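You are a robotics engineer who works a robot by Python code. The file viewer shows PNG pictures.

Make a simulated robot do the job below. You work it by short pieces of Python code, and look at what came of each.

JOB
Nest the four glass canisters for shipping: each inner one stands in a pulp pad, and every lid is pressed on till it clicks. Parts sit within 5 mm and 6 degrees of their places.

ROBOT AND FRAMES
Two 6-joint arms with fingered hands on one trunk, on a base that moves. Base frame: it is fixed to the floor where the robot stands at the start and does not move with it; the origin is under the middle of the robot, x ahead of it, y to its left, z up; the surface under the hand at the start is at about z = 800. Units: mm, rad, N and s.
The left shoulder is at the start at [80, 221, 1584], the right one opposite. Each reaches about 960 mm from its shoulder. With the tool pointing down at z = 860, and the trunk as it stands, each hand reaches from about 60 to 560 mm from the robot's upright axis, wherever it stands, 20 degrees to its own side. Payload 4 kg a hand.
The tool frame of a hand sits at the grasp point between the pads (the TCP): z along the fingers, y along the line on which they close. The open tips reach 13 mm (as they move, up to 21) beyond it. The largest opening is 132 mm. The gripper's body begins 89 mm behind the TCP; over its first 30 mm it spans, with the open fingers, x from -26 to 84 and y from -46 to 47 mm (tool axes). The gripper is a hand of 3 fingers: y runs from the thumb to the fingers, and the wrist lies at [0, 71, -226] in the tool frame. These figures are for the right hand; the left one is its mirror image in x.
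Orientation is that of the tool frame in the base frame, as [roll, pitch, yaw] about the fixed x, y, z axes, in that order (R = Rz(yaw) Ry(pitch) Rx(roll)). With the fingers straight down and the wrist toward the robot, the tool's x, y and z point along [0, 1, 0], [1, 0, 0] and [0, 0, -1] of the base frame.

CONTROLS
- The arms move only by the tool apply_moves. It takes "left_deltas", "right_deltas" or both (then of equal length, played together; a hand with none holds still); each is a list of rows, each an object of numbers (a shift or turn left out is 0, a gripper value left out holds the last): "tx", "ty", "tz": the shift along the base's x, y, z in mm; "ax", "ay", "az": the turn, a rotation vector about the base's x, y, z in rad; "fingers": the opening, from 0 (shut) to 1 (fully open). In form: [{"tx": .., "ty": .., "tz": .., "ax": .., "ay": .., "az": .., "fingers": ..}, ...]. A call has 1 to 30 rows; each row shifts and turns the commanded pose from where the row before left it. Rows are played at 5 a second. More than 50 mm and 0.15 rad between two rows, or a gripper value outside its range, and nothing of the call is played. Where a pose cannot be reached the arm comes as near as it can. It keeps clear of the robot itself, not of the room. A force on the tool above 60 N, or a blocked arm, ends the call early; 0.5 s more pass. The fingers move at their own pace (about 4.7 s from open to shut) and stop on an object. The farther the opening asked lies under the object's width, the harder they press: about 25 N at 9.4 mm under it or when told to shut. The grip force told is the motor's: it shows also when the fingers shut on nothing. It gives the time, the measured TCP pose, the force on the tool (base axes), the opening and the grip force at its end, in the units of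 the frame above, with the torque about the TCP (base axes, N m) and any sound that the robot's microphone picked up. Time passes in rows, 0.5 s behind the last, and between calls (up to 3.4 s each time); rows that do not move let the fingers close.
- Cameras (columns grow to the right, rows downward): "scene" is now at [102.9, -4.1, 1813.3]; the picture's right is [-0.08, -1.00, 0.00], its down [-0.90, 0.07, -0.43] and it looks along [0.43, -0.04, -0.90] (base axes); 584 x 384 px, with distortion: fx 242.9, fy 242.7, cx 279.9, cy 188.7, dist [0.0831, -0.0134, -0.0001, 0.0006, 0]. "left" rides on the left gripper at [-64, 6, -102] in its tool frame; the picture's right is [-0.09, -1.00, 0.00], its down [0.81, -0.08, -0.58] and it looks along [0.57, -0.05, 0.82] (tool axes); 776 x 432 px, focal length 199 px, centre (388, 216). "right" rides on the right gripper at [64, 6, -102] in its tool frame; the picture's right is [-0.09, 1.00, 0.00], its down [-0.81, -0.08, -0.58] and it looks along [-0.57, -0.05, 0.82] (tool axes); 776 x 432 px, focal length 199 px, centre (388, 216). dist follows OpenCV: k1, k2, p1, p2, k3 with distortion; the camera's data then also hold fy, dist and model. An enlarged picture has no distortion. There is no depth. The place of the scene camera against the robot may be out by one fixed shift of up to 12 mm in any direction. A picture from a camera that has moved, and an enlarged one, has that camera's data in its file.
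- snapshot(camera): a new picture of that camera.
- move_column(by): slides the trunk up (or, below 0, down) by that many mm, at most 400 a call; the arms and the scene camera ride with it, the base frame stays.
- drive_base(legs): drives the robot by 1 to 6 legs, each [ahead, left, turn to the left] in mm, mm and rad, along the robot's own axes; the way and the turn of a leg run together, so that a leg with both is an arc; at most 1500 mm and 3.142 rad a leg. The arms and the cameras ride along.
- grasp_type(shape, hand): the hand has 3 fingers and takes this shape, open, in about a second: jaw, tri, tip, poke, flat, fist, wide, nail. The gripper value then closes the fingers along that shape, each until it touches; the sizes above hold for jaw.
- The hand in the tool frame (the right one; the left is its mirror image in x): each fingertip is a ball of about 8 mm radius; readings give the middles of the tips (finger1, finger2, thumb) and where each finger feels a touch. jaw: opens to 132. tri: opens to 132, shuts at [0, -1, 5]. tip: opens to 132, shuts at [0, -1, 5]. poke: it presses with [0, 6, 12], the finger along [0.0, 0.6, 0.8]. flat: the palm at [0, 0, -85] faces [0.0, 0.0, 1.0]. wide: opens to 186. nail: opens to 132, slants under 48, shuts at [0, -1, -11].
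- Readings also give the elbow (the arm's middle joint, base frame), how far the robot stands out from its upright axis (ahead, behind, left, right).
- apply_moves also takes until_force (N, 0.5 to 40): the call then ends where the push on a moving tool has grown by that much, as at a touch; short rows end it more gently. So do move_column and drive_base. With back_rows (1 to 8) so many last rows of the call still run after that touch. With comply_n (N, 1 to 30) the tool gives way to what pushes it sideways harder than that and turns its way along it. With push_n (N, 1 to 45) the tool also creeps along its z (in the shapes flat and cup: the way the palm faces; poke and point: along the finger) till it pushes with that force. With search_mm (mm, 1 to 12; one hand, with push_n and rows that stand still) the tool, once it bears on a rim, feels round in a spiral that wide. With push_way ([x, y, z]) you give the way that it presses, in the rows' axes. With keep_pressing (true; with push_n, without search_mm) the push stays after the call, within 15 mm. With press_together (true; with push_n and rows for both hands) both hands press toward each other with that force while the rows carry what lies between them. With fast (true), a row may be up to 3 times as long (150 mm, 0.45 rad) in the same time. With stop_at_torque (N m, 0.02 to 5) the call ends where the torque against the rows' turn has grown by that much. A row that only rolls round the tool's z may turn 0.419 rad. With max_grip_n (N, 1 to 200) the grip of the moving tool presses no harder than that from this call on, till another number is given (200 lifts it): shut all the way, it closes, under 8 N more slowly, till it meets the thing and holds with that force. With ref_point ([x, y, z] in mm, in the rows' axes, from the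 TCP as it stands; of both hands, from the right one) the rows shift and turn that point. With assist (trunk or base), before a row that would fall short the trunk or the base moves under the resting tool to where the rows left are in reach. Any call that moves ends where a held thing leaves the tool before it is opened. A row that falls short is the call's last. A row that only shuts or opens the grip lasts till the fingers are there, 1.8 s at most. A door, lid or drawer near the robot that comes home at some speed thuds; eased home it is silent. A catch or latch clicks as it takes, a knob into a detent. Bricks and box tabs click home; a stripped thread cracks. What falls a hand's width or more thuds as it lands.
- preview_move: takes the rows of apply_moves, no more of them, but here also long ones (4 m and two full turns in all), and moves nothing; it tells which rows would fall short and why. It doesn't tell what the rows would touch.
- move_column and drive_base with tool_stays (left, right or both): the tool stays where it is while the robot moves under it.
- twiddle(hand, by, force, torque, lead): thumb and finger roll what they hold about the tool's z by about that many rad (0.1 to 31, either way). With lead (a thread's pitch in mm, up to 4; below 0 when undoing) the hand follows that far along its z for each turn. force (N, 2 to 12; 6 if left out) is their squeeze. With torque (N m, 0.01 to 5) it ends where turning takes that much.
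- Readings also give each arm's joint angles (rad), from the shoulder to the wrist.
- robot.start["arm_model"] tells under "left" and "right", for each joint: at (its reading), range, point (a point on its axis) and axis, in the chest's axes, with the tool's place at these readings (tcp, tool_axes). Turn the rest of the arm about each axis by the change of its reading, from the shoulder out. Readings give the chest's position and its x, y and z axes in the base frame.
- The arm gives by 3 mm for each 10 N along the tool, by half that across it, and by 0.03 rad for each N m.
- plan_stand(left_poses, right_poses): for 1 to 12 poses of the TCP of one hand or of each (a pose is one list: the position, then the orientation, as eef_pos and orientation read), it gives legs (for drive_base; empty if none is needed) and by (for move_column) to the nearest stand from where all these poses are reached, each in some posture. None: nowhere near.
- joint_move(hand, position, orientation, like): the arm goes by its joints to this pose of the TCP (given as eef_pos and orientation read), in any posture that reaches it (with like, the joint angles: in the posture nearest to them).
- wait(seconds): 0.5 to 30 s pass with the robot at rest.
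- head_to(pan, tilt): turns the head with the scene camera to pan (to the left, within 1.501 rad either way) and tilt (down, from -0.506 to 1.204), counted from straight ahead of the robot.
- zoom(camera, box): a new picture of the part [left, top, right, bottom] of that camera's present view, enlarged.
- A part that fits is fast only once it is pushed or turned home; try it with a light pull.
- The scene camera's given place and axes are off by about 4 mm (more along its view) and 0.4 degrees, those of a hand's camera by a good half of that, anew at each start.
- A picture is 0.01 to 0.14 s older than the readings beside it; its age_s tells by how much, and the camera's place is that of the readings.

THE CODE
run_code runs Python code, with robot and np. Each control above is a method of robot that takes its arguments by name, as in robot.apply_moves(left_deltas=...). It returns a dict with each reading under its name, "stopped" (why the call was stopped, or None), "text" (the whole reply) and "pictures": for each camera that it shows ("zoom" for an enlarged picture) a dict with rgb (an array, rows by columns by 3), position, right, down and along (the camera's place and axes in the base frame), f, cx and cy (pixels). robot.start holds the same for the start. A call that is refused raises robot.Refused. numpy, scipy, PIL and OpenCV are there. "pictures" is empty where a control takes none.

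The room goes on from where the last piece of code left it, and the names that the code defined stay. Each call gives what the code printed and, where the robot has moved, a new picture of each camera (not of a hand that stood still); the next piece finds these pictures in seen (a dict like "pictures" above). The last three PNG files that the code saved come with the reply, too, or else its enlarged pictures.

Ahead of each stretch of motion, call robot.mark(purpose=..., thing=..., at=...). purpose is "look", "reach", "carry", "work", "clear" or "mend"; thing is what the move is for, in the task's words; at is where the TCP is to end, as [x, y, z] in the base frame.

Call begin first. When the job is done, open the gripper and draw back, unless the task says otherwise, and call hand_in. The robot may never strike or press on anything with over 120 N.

Request:
begin()

```text
The code runs in /workdir/runs/start0.
time_s: 0.0
left_eef_pos: [443.7, 593.7, 986.6]
left_orientation: [-3.14, 0.002, 1.572]
left_contact_force: [0.4, 0.6, 0.3]
left_torque: [-0.01, -0.01, 0.0]
left_width: 131.9
left_grasp_force: 0.0
left_shape: jaw
left_fingertips: [[-11.2, 73.7, 5.3], [12.2, 73.5, 5.5], [0.2, -75.0, 4.3]]
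left_joint angles: [0.714, 0.562, 0.0, 0.909, -0.476, -1.988, -0.792]
left_elbow: [252.5, 373.9, 1287.3]
right_eef_pos: [611.3, -299.6, 986.4]
right_orientation: [-3.138, 0.001, 1.572]
right_contact_force: [-0.2, -0.3, -0.1]
right_torque: [-0.02, 0.0, -0.01]
right_width: 131.9
right_grasp_force: 0.0
right_shape: jaw
right_fingertips: [[12.1, 74.6, 4.6], [-12.2, 74.2, 5.4], [0.3, -74.9, 4.4]]
right_joint angles: [0.131, 0.737, 0.0, 0.595, -0.094, -2.023, -0.141]
right_elbow: [357.7, -258.7, 1331.0]
trunk travel left (down, up): [-836.0, 4.0]
robot x, y, heading: [-3.3, -1.2, 0.003]
stands out: [741.0, 290.0, 650.0, 343.0]
chest position: [6.3, 0.6, 1583.8]
chest axes: [[1.0, 0.0, -0.0032], [0.0, 1.0, -0.0008], [0.0032, 0.0008, 1.0]]
head pan, tilt: [-0.082, 1.121]
at 0 s; pictures: scene, right, left
```

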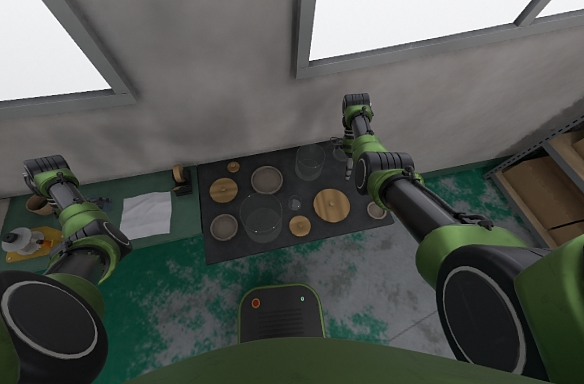

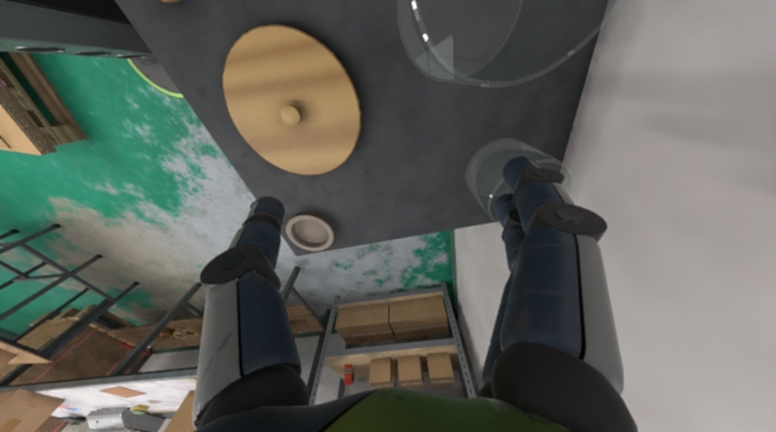

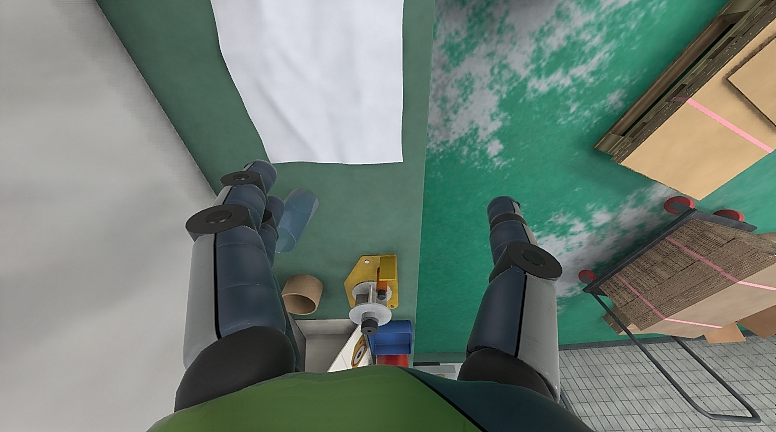

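```python
import json
from PIL import Image
print(robot.start.keys())
print(robot.start['arm_model'])
for k,v in robot.start['pictures'].items():
    print(k,{a:b for a,b in v.items() if a!='rgb'})
z=robot.zoom(camera='scene',box=[190,125,410,270])
print(z['text'])
p=z['pictures']['zoom']
print({a:b for a,b in p.items() if a!='rgb'}, p['rgb'].shape)
Z0=p
```

```text
dict_keys(['stopped', 'text', 'time_s', 'left_eef_pos', 'left_orientation', 'left_contact_force', 'left_torque', 'left_width', 'left_grasp_force', 'left_shape', 'left_fingertips', 'left_joint angles', 'left_elbow', 'right_eef_pos', 'right_orientation', 'right_contact_force', 'right_torque', 'right_width', 'right_grasp_force', 'right_shape', 'right_fingertips', 'right_joint angles', 'right_elbow', 'trunk travel left (down, up)', 'robot x, y, heading', 'stands out', 'chest position', 'chest axes', 'head pan, tilt', 'pictures', 'arm_model'])
{'left': {'at': [0.71384, 0.5613, 0.0, 0.90914, -0.47682, -1.98828, -0.7929], 'range': [[-1.8675, 1.8675], [-1.15192, 2.16421], [0.0, 0.0], [0.03491, 2.56563], [-2.86234, 2.86234], [-2.00713, 2.00713], [-3.00197, 3.00197]], 'point': [[74.7, 219.5, 104.2], [75.0, 219.6, 0.5], [120.6, 258.9, -94.5], [251.1, 371.5, -296.0], [330.7, 440.4, -344.4], [505.7, 591.9, -367.1], [461.0, 591.9, -420.9]], 'axis': [[-0.0032, -0.0008, 1.0], [0.6547, -0.7559, 0.0015], [0.0, 0.0, 0.0], [0.6547, -0.7559, 0.0015], [-0.7524, -0.6515, 0.0972], [0.5484, -0.7013, -0.4554], [0.6387, -0.0003, 0.7695]], 'slides': [False, False, False, False, False, False, False], 'tcp': [436.2, 592.0, -593.0], 'tool_axes': [[-0.0003, 1.0, 0.0006], [1.0, 0.0003, 0.0054], [0.0054, 0.0006, -1.0]]}, 'right': {'at': [0.13125, 0.7374, 0.0, 0.59428, -0.09338, -2.02196, -0.1419], 'range': [[-1.8675, 1.8675], [-1.15192, 2.16421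], [0.0, 0.0], [0.03491, 2.56563], [-2.86234, 2.86234], [-2.00713, 2.00713], [-3.00197, 3.00197]], 'point': [[74.7, -222.1, 103.8], [75.0, -222.1, 0.2], [150.2, -231.9, -82.8], [353.6, -258.6, -251.0], [450.3, -271.2, -313.5], [674.5, -300.8, -367.9], [629.8, -300.7, -421.7]], 'axis': [[0.0032, 0.0008, -1.0], [-0.1309, -0.9914, -0.0012], [0.0, 0.0, 0.0], [-0.1309, -0.9914, -0.0012], [0.9639, -0.127, -0.2339], [-0.1088, -0.99, 0.0895], [-0.6389, 0.0006, -0.7693]], 'slides': [False, False, False, False, False, False, False], 'tcp': [604.9, -300.6, -593.9], 'tool_axes': [[0.0, 1.0, 0.0008], [1.0, 0.0, 0.005], [0.005, 0.0008, -1.0]]}}
scene {'position': array([ 102.9,   -4.1, 1813.3]), 'right': array([-0.082 , -0.9966,  0.001 ]), 'down': array([-0.8984,  0.0735, -0.4329]), 'along': array([ 0.4313, -0.0364, -0.9015]), 'f': 242.9, 'cx': 279.9, 'cy': 188.7, 'fy': 242.7, 'dist': array([ 0.0831, -0.0134, -0.0001,  0.0006,  0.    ]), 'model': 'radial', 'age_s': 0.024}
right {'position': array([ 617.1, -235.6, 1089.4]), 'right': array([ 9.958e-01, -9.210e-02, -3.000e-04]), 'down': array([-0.0752, -0.814 ,  0.5759]), 'along': array([-0.0533, -0.5735, -0.8175]), 'f': 199.2, 'cx': 388.0, 'cy': 216.0, 'age_s': 0.025}
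left {'position': array([ 448.3,  531.7, 1088.3]), 'right': array([-9.956e-01, -9.360e-02,  6.000e-04]), 'down': array([-0.0761,  0.8139,  0.5759]), 'along': array([-0.0544,  0.5734, -0.8175]), 'f': 199.2, 'cx': 388.0, 'cy': 216.0, 'age_s': 0.044}
2.68 times; it has an f, cx and cy of its own
{'position': array([ 102.9,   -4.1, 1813.3]), 'right': array([-0.082 , -0.9966,  0.001 ]), 'down': array([-0.8984,  0.0735, -0.4329]), 'along': array([ 0.4313, -0.0364, -0.9015]), 'f': 650.0, 'cx': 240.8, 'cy': 169.3, 'age_s': 0.024} (385, 584, 3)
at 0 s; pictures: 002_zoom.png
```

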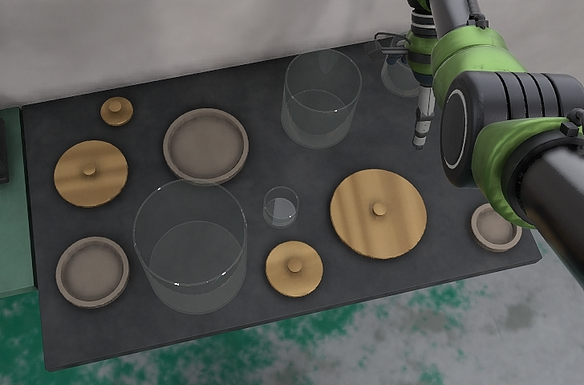

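```python
import cv2
def zm(cam,box,name=None,up=2):
    z=robot.zoom(camera=cam,box=box); p=z['pictures']['zoom']
    if name:
        im=Image.fromarray(p['rgb']); im=im.resize((im.width*up,im.height*up),Image.LANCZOS); im.save(name)
    return p
Z1=zm('scene',[205,185,303,249],'z1.png')
Z2=zm('scene',[275,130,373,194],'z2.png')
Z3=zm('scene',[205,150,303,214],'z3.png')
for p in (Z1,Z2,Z3): print({a:b for a,b in p.items() if a in('f','cx','cy')}, p['rgb'].shape)
```

```text
{'f': 1456.1, 'cx': 445.6, 'cy': 23.6} (385, 584, 3)
{'f': 1464.4, 'cx': 29.3, 'cy': 352.7} (385, 584, 3)
{'f': 1456.1, 'cx': 445.6, 'cy': 232.3} (385, 584, 3)
at 0 s; pictures: z1.png, z2.png, z3.png
```

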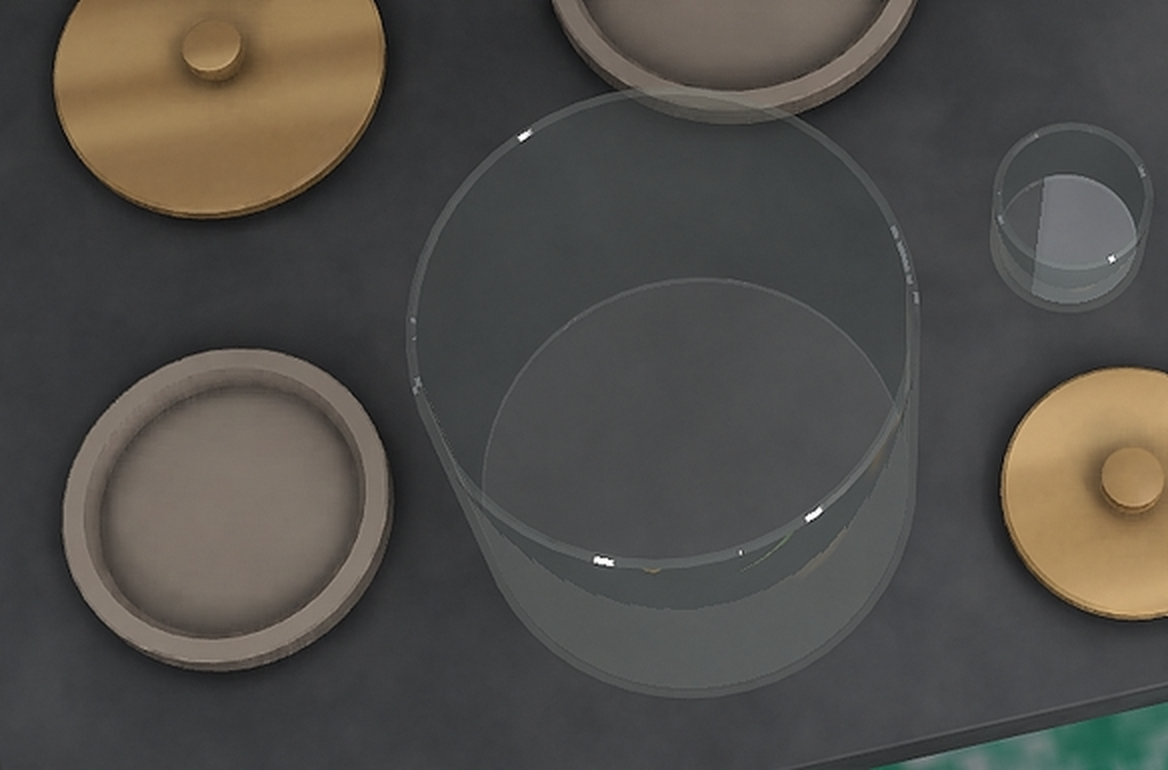

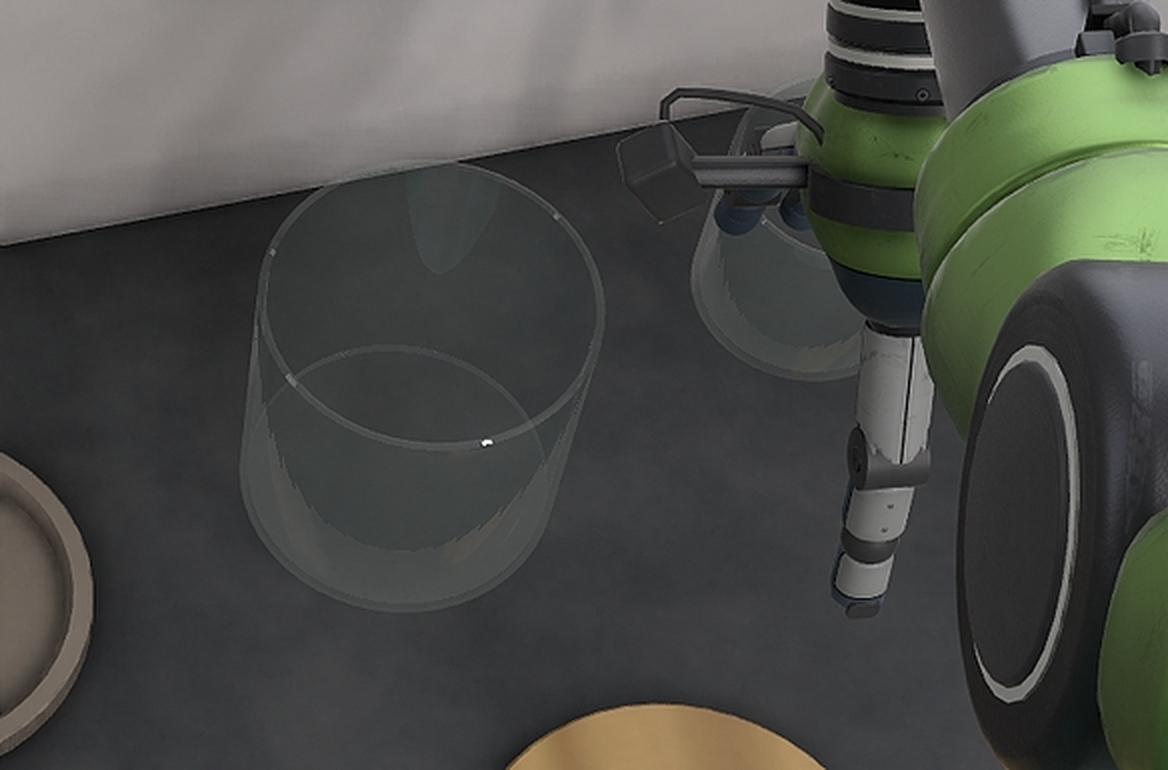

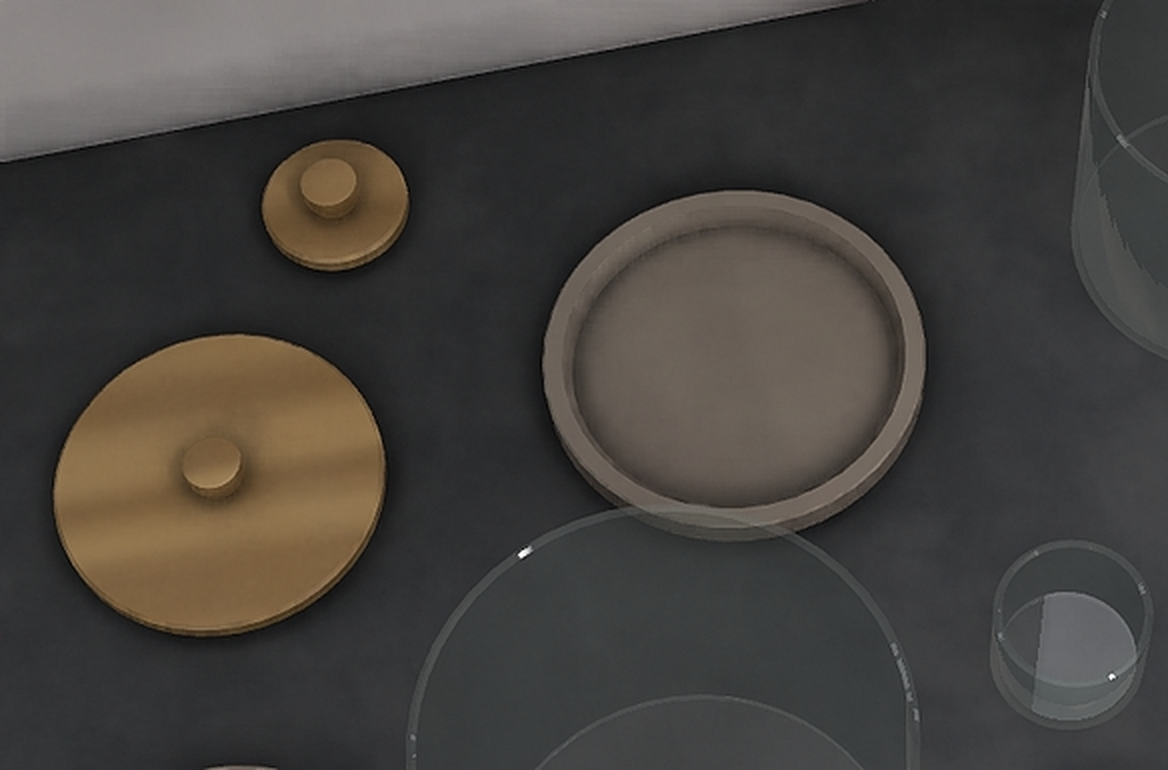

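```python
Z4=zm('scene',[280,180,378,244],'z4.png')
Z5=zm('scene',[330,175,428,239],'z5.png')
R0=robot.snapshot(camera='right')['pictures']['right']
Image.fromarray(R0['rgb']).resize((1552,864),Image.LANCZOS).save('r0.png')
```

```text
at 0 s; pictures: z4.png, z5.png, r0.png
```

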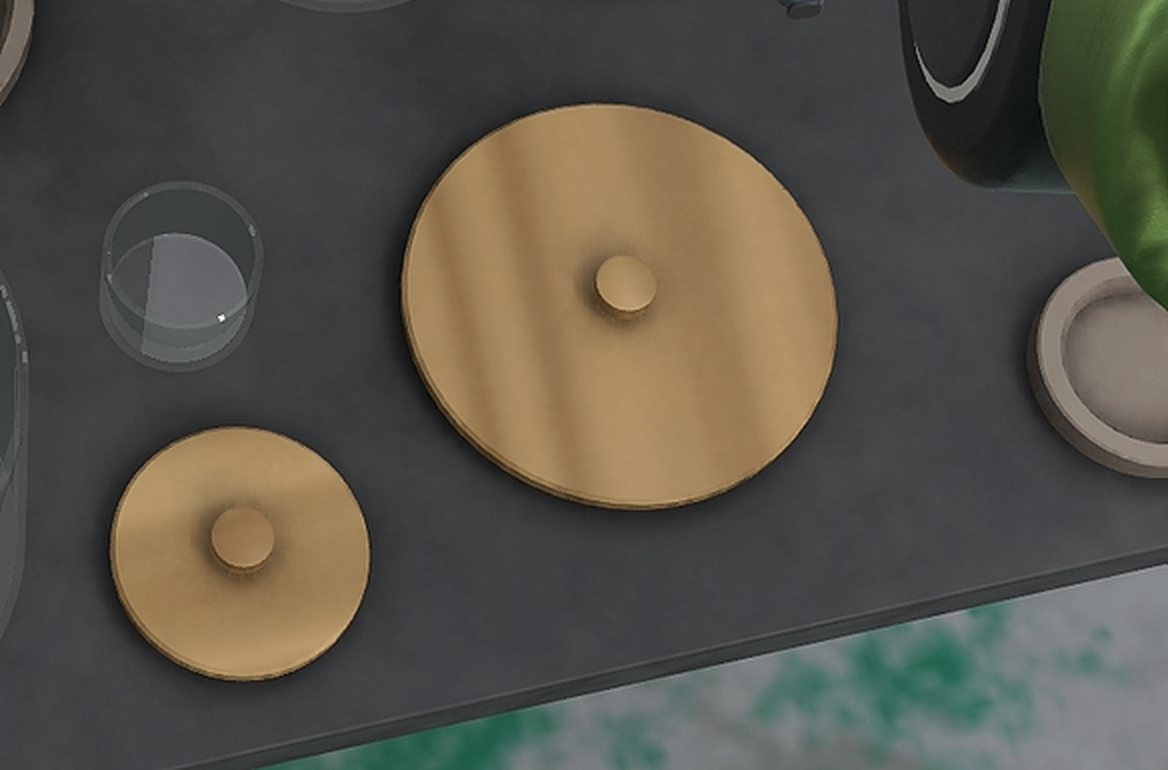

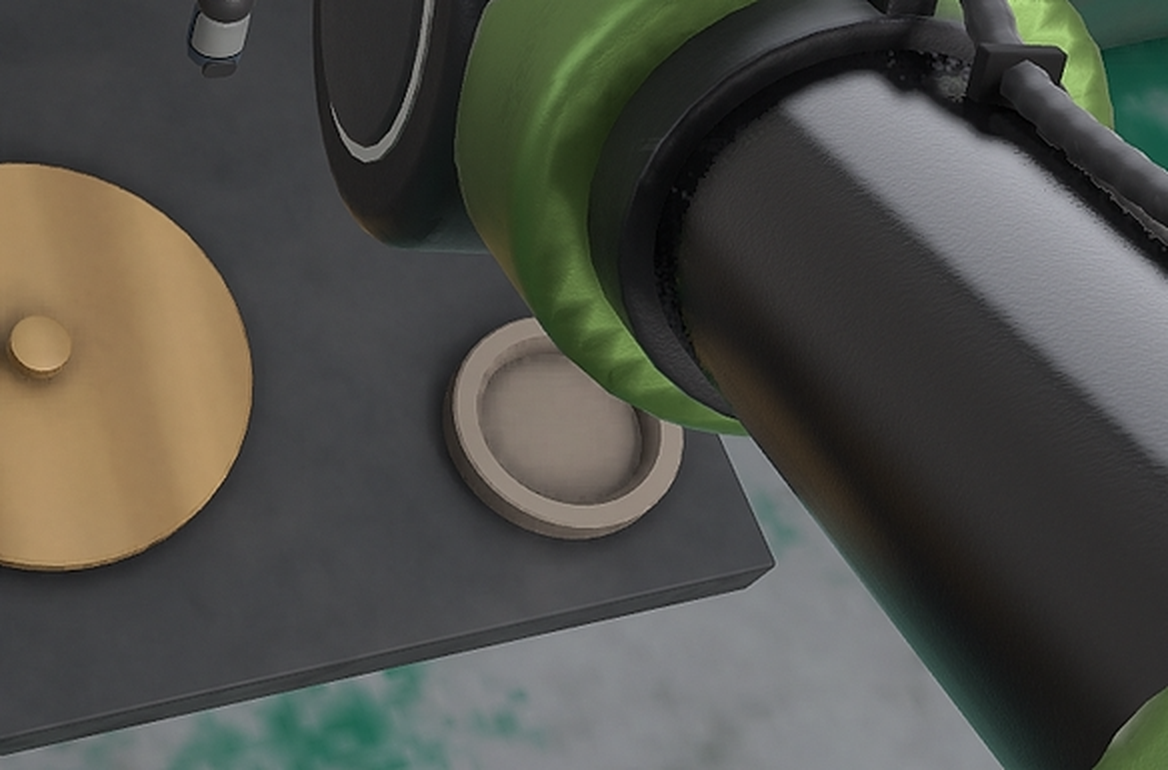

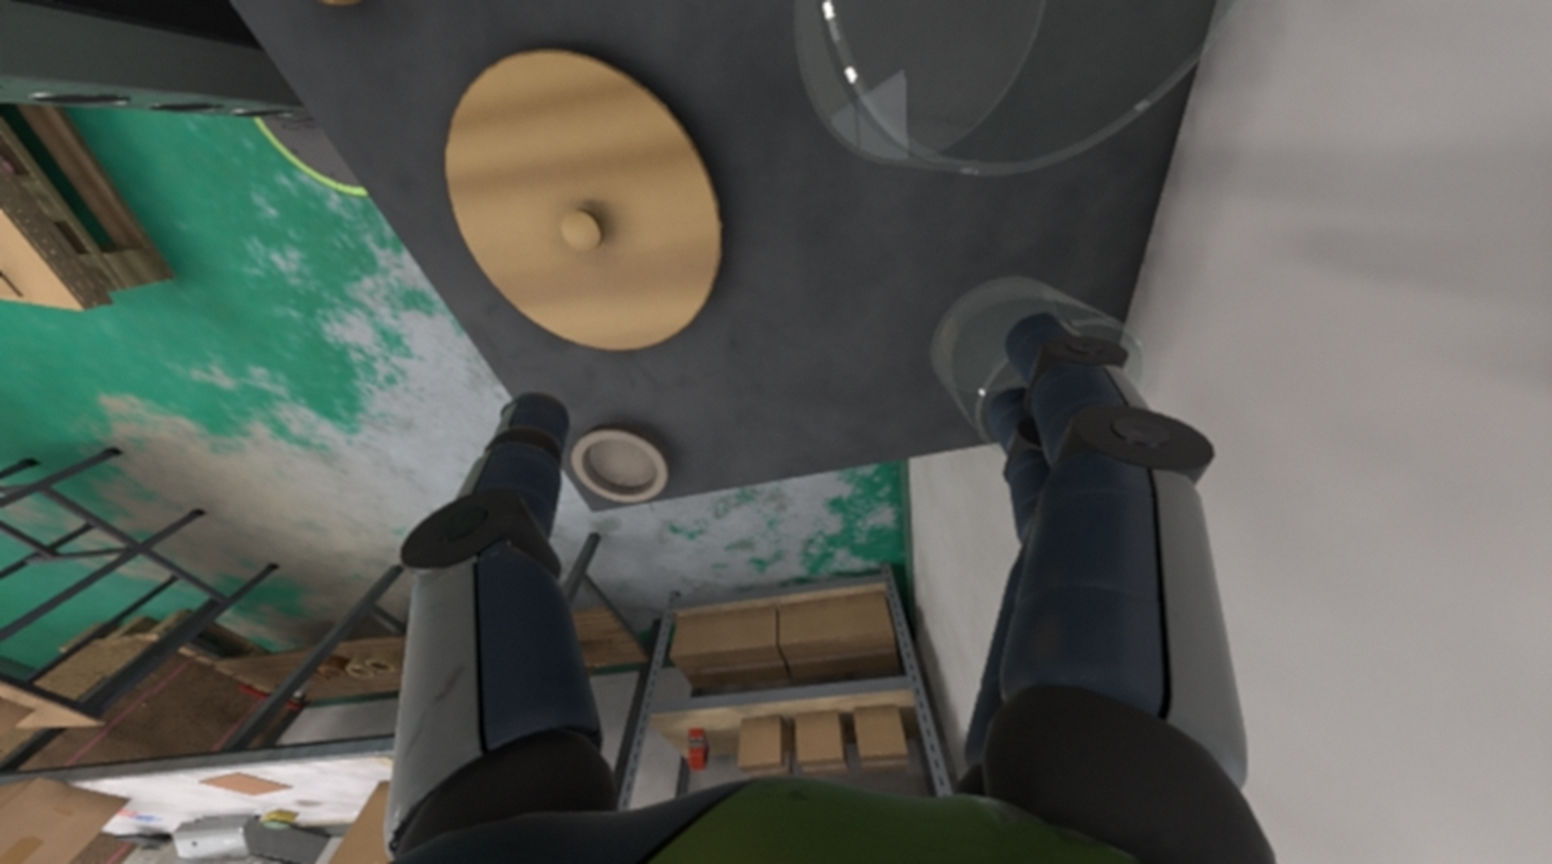

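```python
R1=zm('right',[380,0,640,145],'r1.png')
R2=zm('right',[430,120,630,231],'r2.png')
R3=zm('right',[130,15,560,255],'r3.png')
for p in (R1,R2,R3): print({a:b for a,b in p.items() if a in('f','cx','cy')}, p['rgb'].shape)
```

```text
{'f': 593.6, 'cx': 24.5, 'cy': 643.5} (432, 776, 3)
{'f': 773.1, 'cx': -163.0, 'cy': 373.1} (432, 776, 3)
{'f': 358.6, 'cx': 465.4, 'cy': 361.8} (432, 776, 3)
at 0 s; pictures: r1.png, r2.png, r3.png
```

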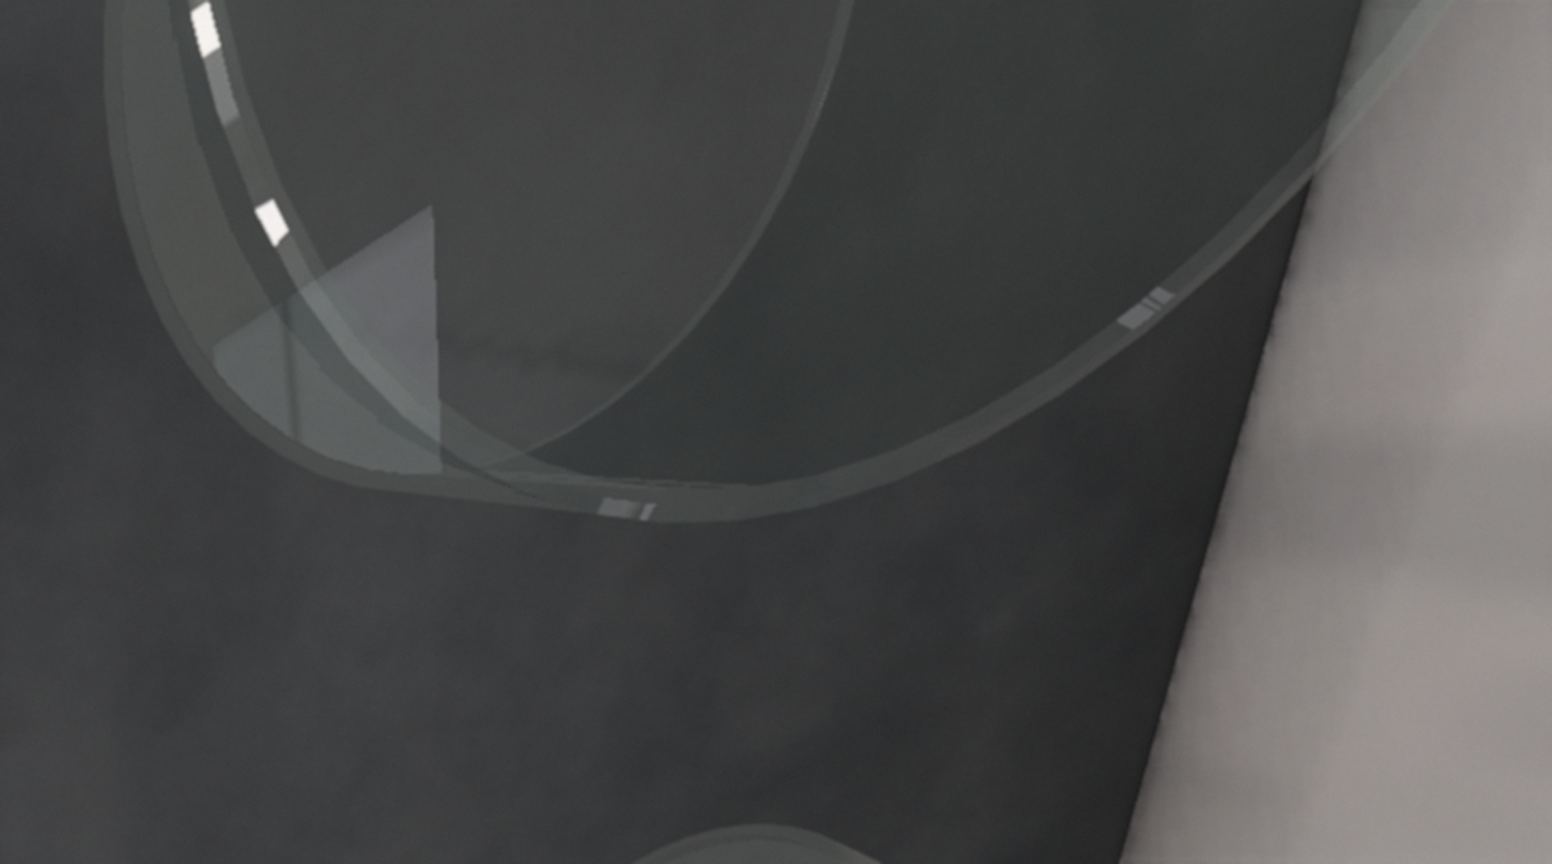

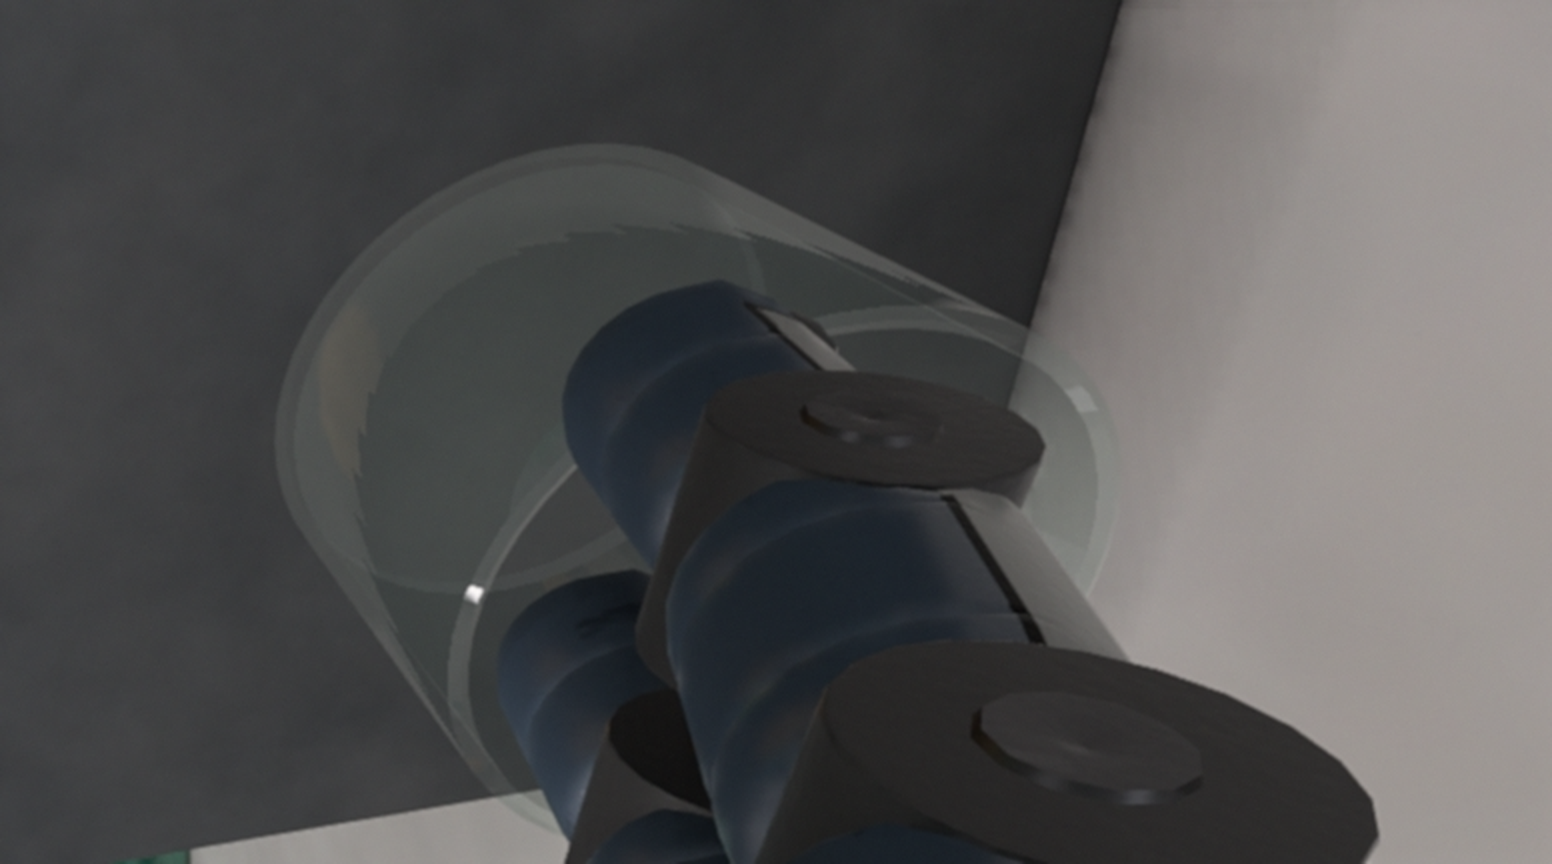

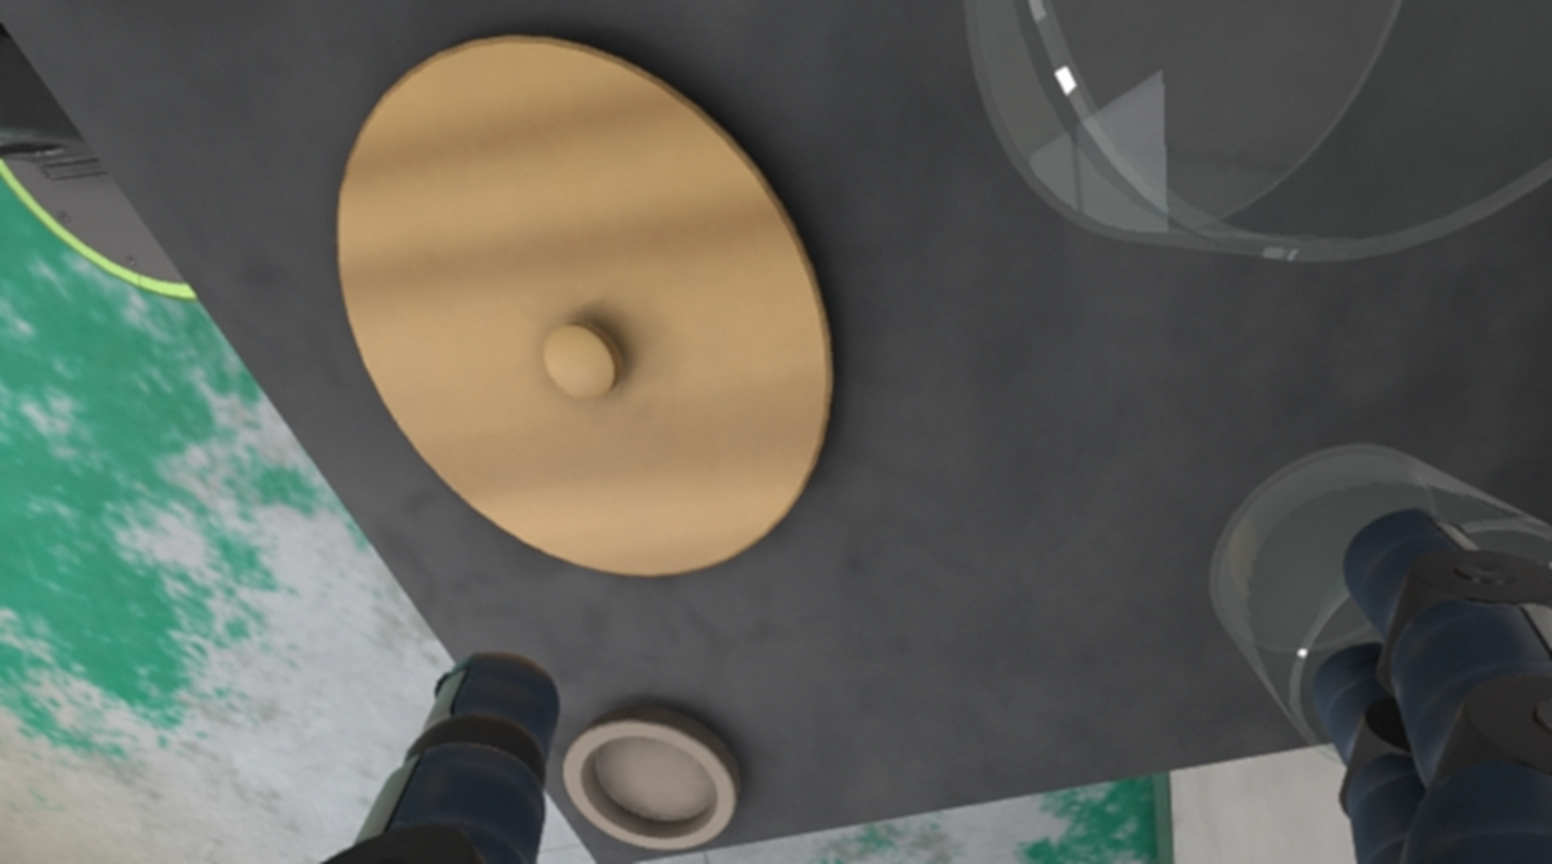

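```python
from scipy.optimize import least_squares
from scipy.spatial.transform import Rotation as Rot
def ray(p,u,v):
    d=np.array(p['along'])+np.array(p['right'])*(u-p['cx'])/p['f']+np.array(p['down'])*(v-p['cy'])/p.get('fy',p['f'])
    return np.array(p['position'],float), d/np.linalg.norm(d)
def hit(p,u,v,z):
    o,d=ray(p,u,v); return o+d*(z-o[2])/d[2]
def proj(p,X):
    X=np.atleast_2d(X)-np.array(p['position']); w=X@np.array(p['along'])
    return np.stack([p['cx']+p['f']*(X@np.array(p['right']))/w, p['cy']+p.get('fy',p['f'])*(X@np.array(p['down']))/w],1)
def tri(obs):
    A=np.zeros((3,3));b=np.zeros(3);L=[]
    for p,u,v in obs:
        o,d=ray(p,u,v);M=np.eye(3)-np.outer(d,d);A+=M;b+=M@o;L.append((M,o))
    X=np.linalg.solve(A,b); return X,[np.linalg.norm(M@(X-o)) for M,o in L]
def fitc(p,pts,z,s=2):
    P=np.array([hit(p,u/s,v/s,z)[:2] for u,v in pts])
    A=np.c_[2*P,np.ones(len(P))];c=np.linalg.lstsq(A,(P**2).sum(1),rcond=None)[0]
    r=np.sqrt(c[2]+c[0]**2+c[1]**2)
    return np.round([c[0],c[1],2*r,np.std(np.linalg.norm(P-c[:2],axis=1))],1)
print('knob',tri([(Z4,625/2,283/2),(R3,580/2,361/2)]))
print('corner',tri([(Z5,774/2,564/2),(R0,594/2,511/2)]))
print('padS top',tri([(Z5,568/2,422/2),(R3,650/2,785/2)]))
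for z in (795,800,805,810,815,820):
    print(z,'lidA',fitc(Z4,[(403,290),(605,103),(838,320),(640,504),(470,156),(770,452),(473,440),(770,176)],z),fitc(R3,[(338,240),(525,42),(828,380),(650,575),(430,470),(740,148)],z))
    print(z,'padS',fitc(Z5,[(454,405),(533,319),(683,435),(580,527),(490,490),(655,500)],z),fitc(R3,[(564,770),(640,719),(736,795),(665,849)],z))
    print(z,'B bot',fitc(Z2,[(240,470),(400,612),(290,570),(510,570),(545,515)],z),fitc(R1,[(104,60),(130,230),(200,380),(280,452),(360,487)],z))
    print(z,'C bot',fitc(Z2,[(691,285),(720,343),(770,372),(820,380),(858,374)],z),fitc(R2,[(275,440),(330,290),(450,185),(600,143),(680,158),(295,520)],z))
for z in (900,910,920,930,940):
    print(z,'B top',fitc(Z2,[(258,295),(420,160),(605,315),(445,451),(320,187),(560,213),(290,385),(560,412)],z),fitc(R1,[(190,12),(275,245),(600,515),(700,522),(1135,331),(1455,0)],z))
```

```text
knob (array([ 490.91916481, -266.52656527,  811.95212958]), [np.float64(1.6897777860825), np.float64(1.689777786082535)])
corner (array([ 393.79338477, -527.8260197 ,  789.20235757]), [np.float64(2.7848973724625927), np.float64(2.7848973724624555)])
padS top (array([ 448.88564168, -460.37913019,  802.12473016]), [np.float64(1.9126191609810315), np.float64(1.9126191609812264)])
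795 lidA [ 491.4 -269.4  160.     1.2] [ 489.5 -266.1  172.4    0.8]
795 padS [ 450.8 -461.3   82.8    0.6] [ 4.447e+02 -4.706e+02  9.040e+01  3.000e-01]
795 B bot [ 6.815e+02 -1.878e+02  1.236e+02  3.000e-01] [ 6.986e+02 -1.834e+02  1.335e+02  2.000e-01]
795 C bot [ 7.580e+02 -3.688e+02  9.370e+01  3.000e-01] [ 7.747e+02 -3.712e+02  9.560e+01  1.000e-01]
800 lidA [ 489.5 -268.1  159.2    1.2] [ 491.7 -265.6  169.5    0.8]
800 padS [ 449.1 -459.    82.4    0.6] [ 4.477e+02 -4.666e+02  8.890e+01  3.000e-01]
800 B bot [ 6.787e+02 -1.869e+02  1.230e+02  3.000e-01] [ 6.972e+02 -1.843e+02  1.313e+02  2.000e-01]
800 C bot [ 7.547e+02 -3.670e+02  9.320e+01  3.000e-01] [ 772.  -368.9   94.     0. ]
805 lidA [ 487.6 -266.8  158.4    1.2] [ 493.9 -265.1  166.6    0.7]
805 padS [ 447.4 -456.8   82.     0.6] [ 4.506e+02 -4.627e+02  8.730e+01  3.000e-01]
805 B bot [ 6.759e+02 -1.860e+02  1.224e+02  3.000e-01] [ 6.958e+02 -1.852e+02  1.290e+02  2.000e-01]
805 C bot [ 7.515e+02 -3.652e+02  9.270e+01  3.000e-01] [ 769.4 -366.6   92.4    0. ]
810 lidA [ 485.7 -265.5  157.6    1.2] [ 496.  -264.6  163.7    0.7]
810 padS [ 445.7 -454.5   81.6    0.6] [ 4.535e+02 -4.587e+02  8.580e+01  3.000e-01]
810 B bot [ 6.730e+02 -1.851e+02  1.218e+02  3.000e-01] [ 6.944e+02 -1.861e+02  1.267e+02  2.000e-01]
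810 C bot [ 7.483e+02 -3.634e+02  9.230e+01  3.000e-01] [ 766.7 -364.3   90.7    0. ]
815 lidA [ 483.8 -264.2  156.9    1.2] [ 498.2 -264.1  160.7    0.7]
815 padS [ 444.  -452.3   81.2    0.6] [ 4.564e+02 -4.547e+02  8.430e+01  3.000e-01]
815 B bot [ 6.702e+02 -1.842e+02  1.212e+02  3.000e-01] [ 6.931e+02 -1.870e+02  1.245e+02  1.000e-01]
815 C bot [ 7.451e+02 -3.616e+02  9.180e+01  3.000e-01] [ 764.  -362.    89.1    0. ]
820 lidA [ 481.9 -262.9  156.1    1.2] [ 500.4 -263.5  157.8    0.7]
820 padS [ 442.3 -450.1   80.8    0.6] [ 4.594e+02 -4.507e+02  8.270e+01  3.000e-01]
820 B bot [ 6.673e+02 -1.833e+02  1.205e+02  3.000e-01] [ 6.917e+02 -1.878e+02  1.222e+02  1.000e-01]
820 C bot [ 7.419e+02 -3.598e+02  9.140e+01  3.000e-01] [ 761.3 -359.7   87.5    0. ]
900 B top [ 6.938e+02 -1.922e+02  1.287e+02  3.000e-01] [ 7.081e+02 -1.767e+02  1.494e+02  3.000e-01]
910 B top [ 6.874e+02 -1.901e+02  1.273e+02  3.000e-01] [ 7.033e+02 -1.798e+02  1.415e+02  3.000e-01]
920 B top [ 6.809e+02 -1.880e+02  1.259e+02  3.000e-01] [ 6.985e+02 -1.830e+02  1.336e+02  3.000e-01]
930 B top [ 6.744e+02 -1.860e+02  1.245e+02  3.000e-01] [ 6.937e+02 -1.861e+02  1.257e+02  2.000e-01]
940 B top [ 6.680e+02 -1.839e+02  1.231e+02  3.000e-01] [ 6.889e+02 -1.892e+02  1.179e+02  2.000e-01]
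at 0 s; pictures: none, as the robot has not moved
```

```python
from scipy.ndimage import map_coordinates, gaussian_filter
def circ(c,n=120,a0=0,a1=360):
    t=np.radians(np.linspace(a0,a1,n,endpoint=(a1-a0)<360)); return np.c_[c[0]+c[3]*np.cos(t),c[1]+c[3]*np.sin(t),np.full(n,c[2])]
def overlay(p,circles,name,up=2,gain=1.0,pts=None):
    im=np.clip(p['rgb'].astype(float)*gain,0,255).astype(np.uint8)
    im=cv2.resize(im,None,fx=up,fy=up,interpolation=cv2.INTER_CUBIC)
    cols=[(255,0,0),(0,255,0),(0,160,255),(255,255,0),(255,0,255),(0,255,255)]
    for i,c in enumerate(circles):
        X=circ(c,90); ok=(X-np.array(p['position']))@np.array(p['along'])>5
        for u,v in proj(p,X[ok])*up:
            if abs(u)<1e4 and abs(v)<1e4: cv2.circle(im,(int(u),int(v)),1,cols[i%6],-1)
    if pts is not None:
        for u,v in np.array(pts)*up: cv2.circle(im,(int(u),int(v)),2,(255,255,255),-1)
    Image.fromarray(im).save(name)
for z in (800,815):
  print(z)
  print('padM out',fitc(Z1,[(64,520),(238,348),(389,490),(215,662),(110,400),(340,385),(105,615),(340,605)],z))
  print('padM in',fitc(Z1,[(85,520),(238,368),(366,490),(215,639),(125,415),(325,402),(120,600),(325,590)],z))
  print('padL out',fitc(Z3,[(543,365),(738,190),(926,350),(735,528),(600,240),(870,235),(600,480),(870,475)],z))
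  print('padL in',fitc(Z3,[(564,365),(738,207),(905,350),(735,507),(615,255),(855,250),(615,465),(855,460)],z))
  print('padS in',fitc(Z5,[(475,405),(545,335),(661,435),(578,506),(505,475),(640,485)],z))
  print('lidB',fitc(Z3,[(54,495),(235,334),(385,465),(210,630),(105,382),(340,372),(100,590),(335,578)],z))
  print('lidC',fitc(Z4,[(112,548),(236,427),(370,555),(243,679),(150,460),(330,462),(150,640),(335,642)],z))
  print('lidD',fitc(Z3,[(262,205),(338,139),(409,200),(333,264)],z))
  print('A bot',fitc(Z1,[(690,697),(520,605),(600,675),(800,668),(880,592),(915,495)],z))
  print('D bot',fitc(Z4,[(99,295),(175,371),(120,347),(232,347),(250,315)],z))
for z in (930,940,950,960,970): print(z,'A top',fitc(Z1,[(406,335),(670,87),(920,310),(655,570),(520,131),(850,160),(817,519),(600,566),(470,490)],z))
for z in (840,845,850,860): print(z,'D top',fitc(Z4,[(101,255),(182,180),(264,255),(183,331),(125,202),(240,202)],z))
```

```text
800
padM out [427.4 207.8 116.1   0.8]
padM in [427.3 208.1 100.3   0.5]
padL out [6.410e+02 1.230e+01 1.503e+02 3.000e-01]
padL in [6.410e+02 1.230e+01 1.331e+02 3.000e-01]
padS in [ 4.497e+02 -4.594e+02  6.730e+01  2.000e-01]
lidB [6.032e+02 2.131e+02 1.263e+02 6.000e-01]
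lidC [ 4.047e+02 -1.165e+02  9.300e+01  3.000e-01]
lidD [7.236e+02 1.687e+02 5.880e+01 2.000e-01]
A bot [4.203e+02 3.790e+01 1.543e+02 4.000e-01]
D bot [ 5.027e+02 -1.034e+02  5.650e+01  2.000e-01]
815
padM out [422.6 204.7 114.4   0.7]
padM in [422.5 205.   98.8   0.5]
padL out [6.330e+02 1.200e+01 1.481e+02 3.000e-01]
padL in [6.330e+02 1.200e+01 1.311e+02 3.000e-01]
padS in [ 4.445e+02 -4.526e+02  6.630e+01  2.000e-01]
lidB [595.8 209.9 124.5   0.6]
lidC [ 4.002e+02 -1.149e+02  9.160e+01  3.000e-01]
lidD [7.144e+02 1.661e+02 5.800e+01 1.000e-01]
A bot [4.156e+02 3.730e+01 1.521e+02 4.000e-01]
D bot [ 4.967e+02 -1.019e+02  5.570e+01  2.000e-01]
930 A top [4.345e+02 4.130e+01 1.650e+02 4.000e-01]
940 A top [4.308e+02 4.080e+01 1.631e+02 4.000e-01]
950 A top [4.270e+02 4.030e+01 1.613e+02 4.000e-01]
960 A top [4.233e+02 3.970e+01 1.594e+02 4.000e-01]
970 A top [4.195e+02 3.920e+01 1.575e+02 4.000e-01]
840 D top [ 5.037e+02 -1.042e+02  5.870e+01  2.000e-01]
845 D top [ 5.017e+02 -1.037e+02  5.840e+01  2.000e-01]
850 D top [ 4.996e+02 -1.032e+02  5.810e+01  2.000e-01]
860 D top [ 4.955e+02 -1.022e+02  5.750e+01  2.000e-01]
at 0 s; pictures: none, as the robot has not moved
```

```python
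R4=zm('right',[245,196,375,268],'r4.png')
R5=zm('right',[235,80,365,152],'r5.png')
Z6=zm('scene',[205,210,250,245],'z6.png')
print(R4['f'],R5['f'],Z6['f'])
```

```text
1189.4 1189.4 2680.9
at 0 s; pictures: r4.png, r5.png, z6.png
```

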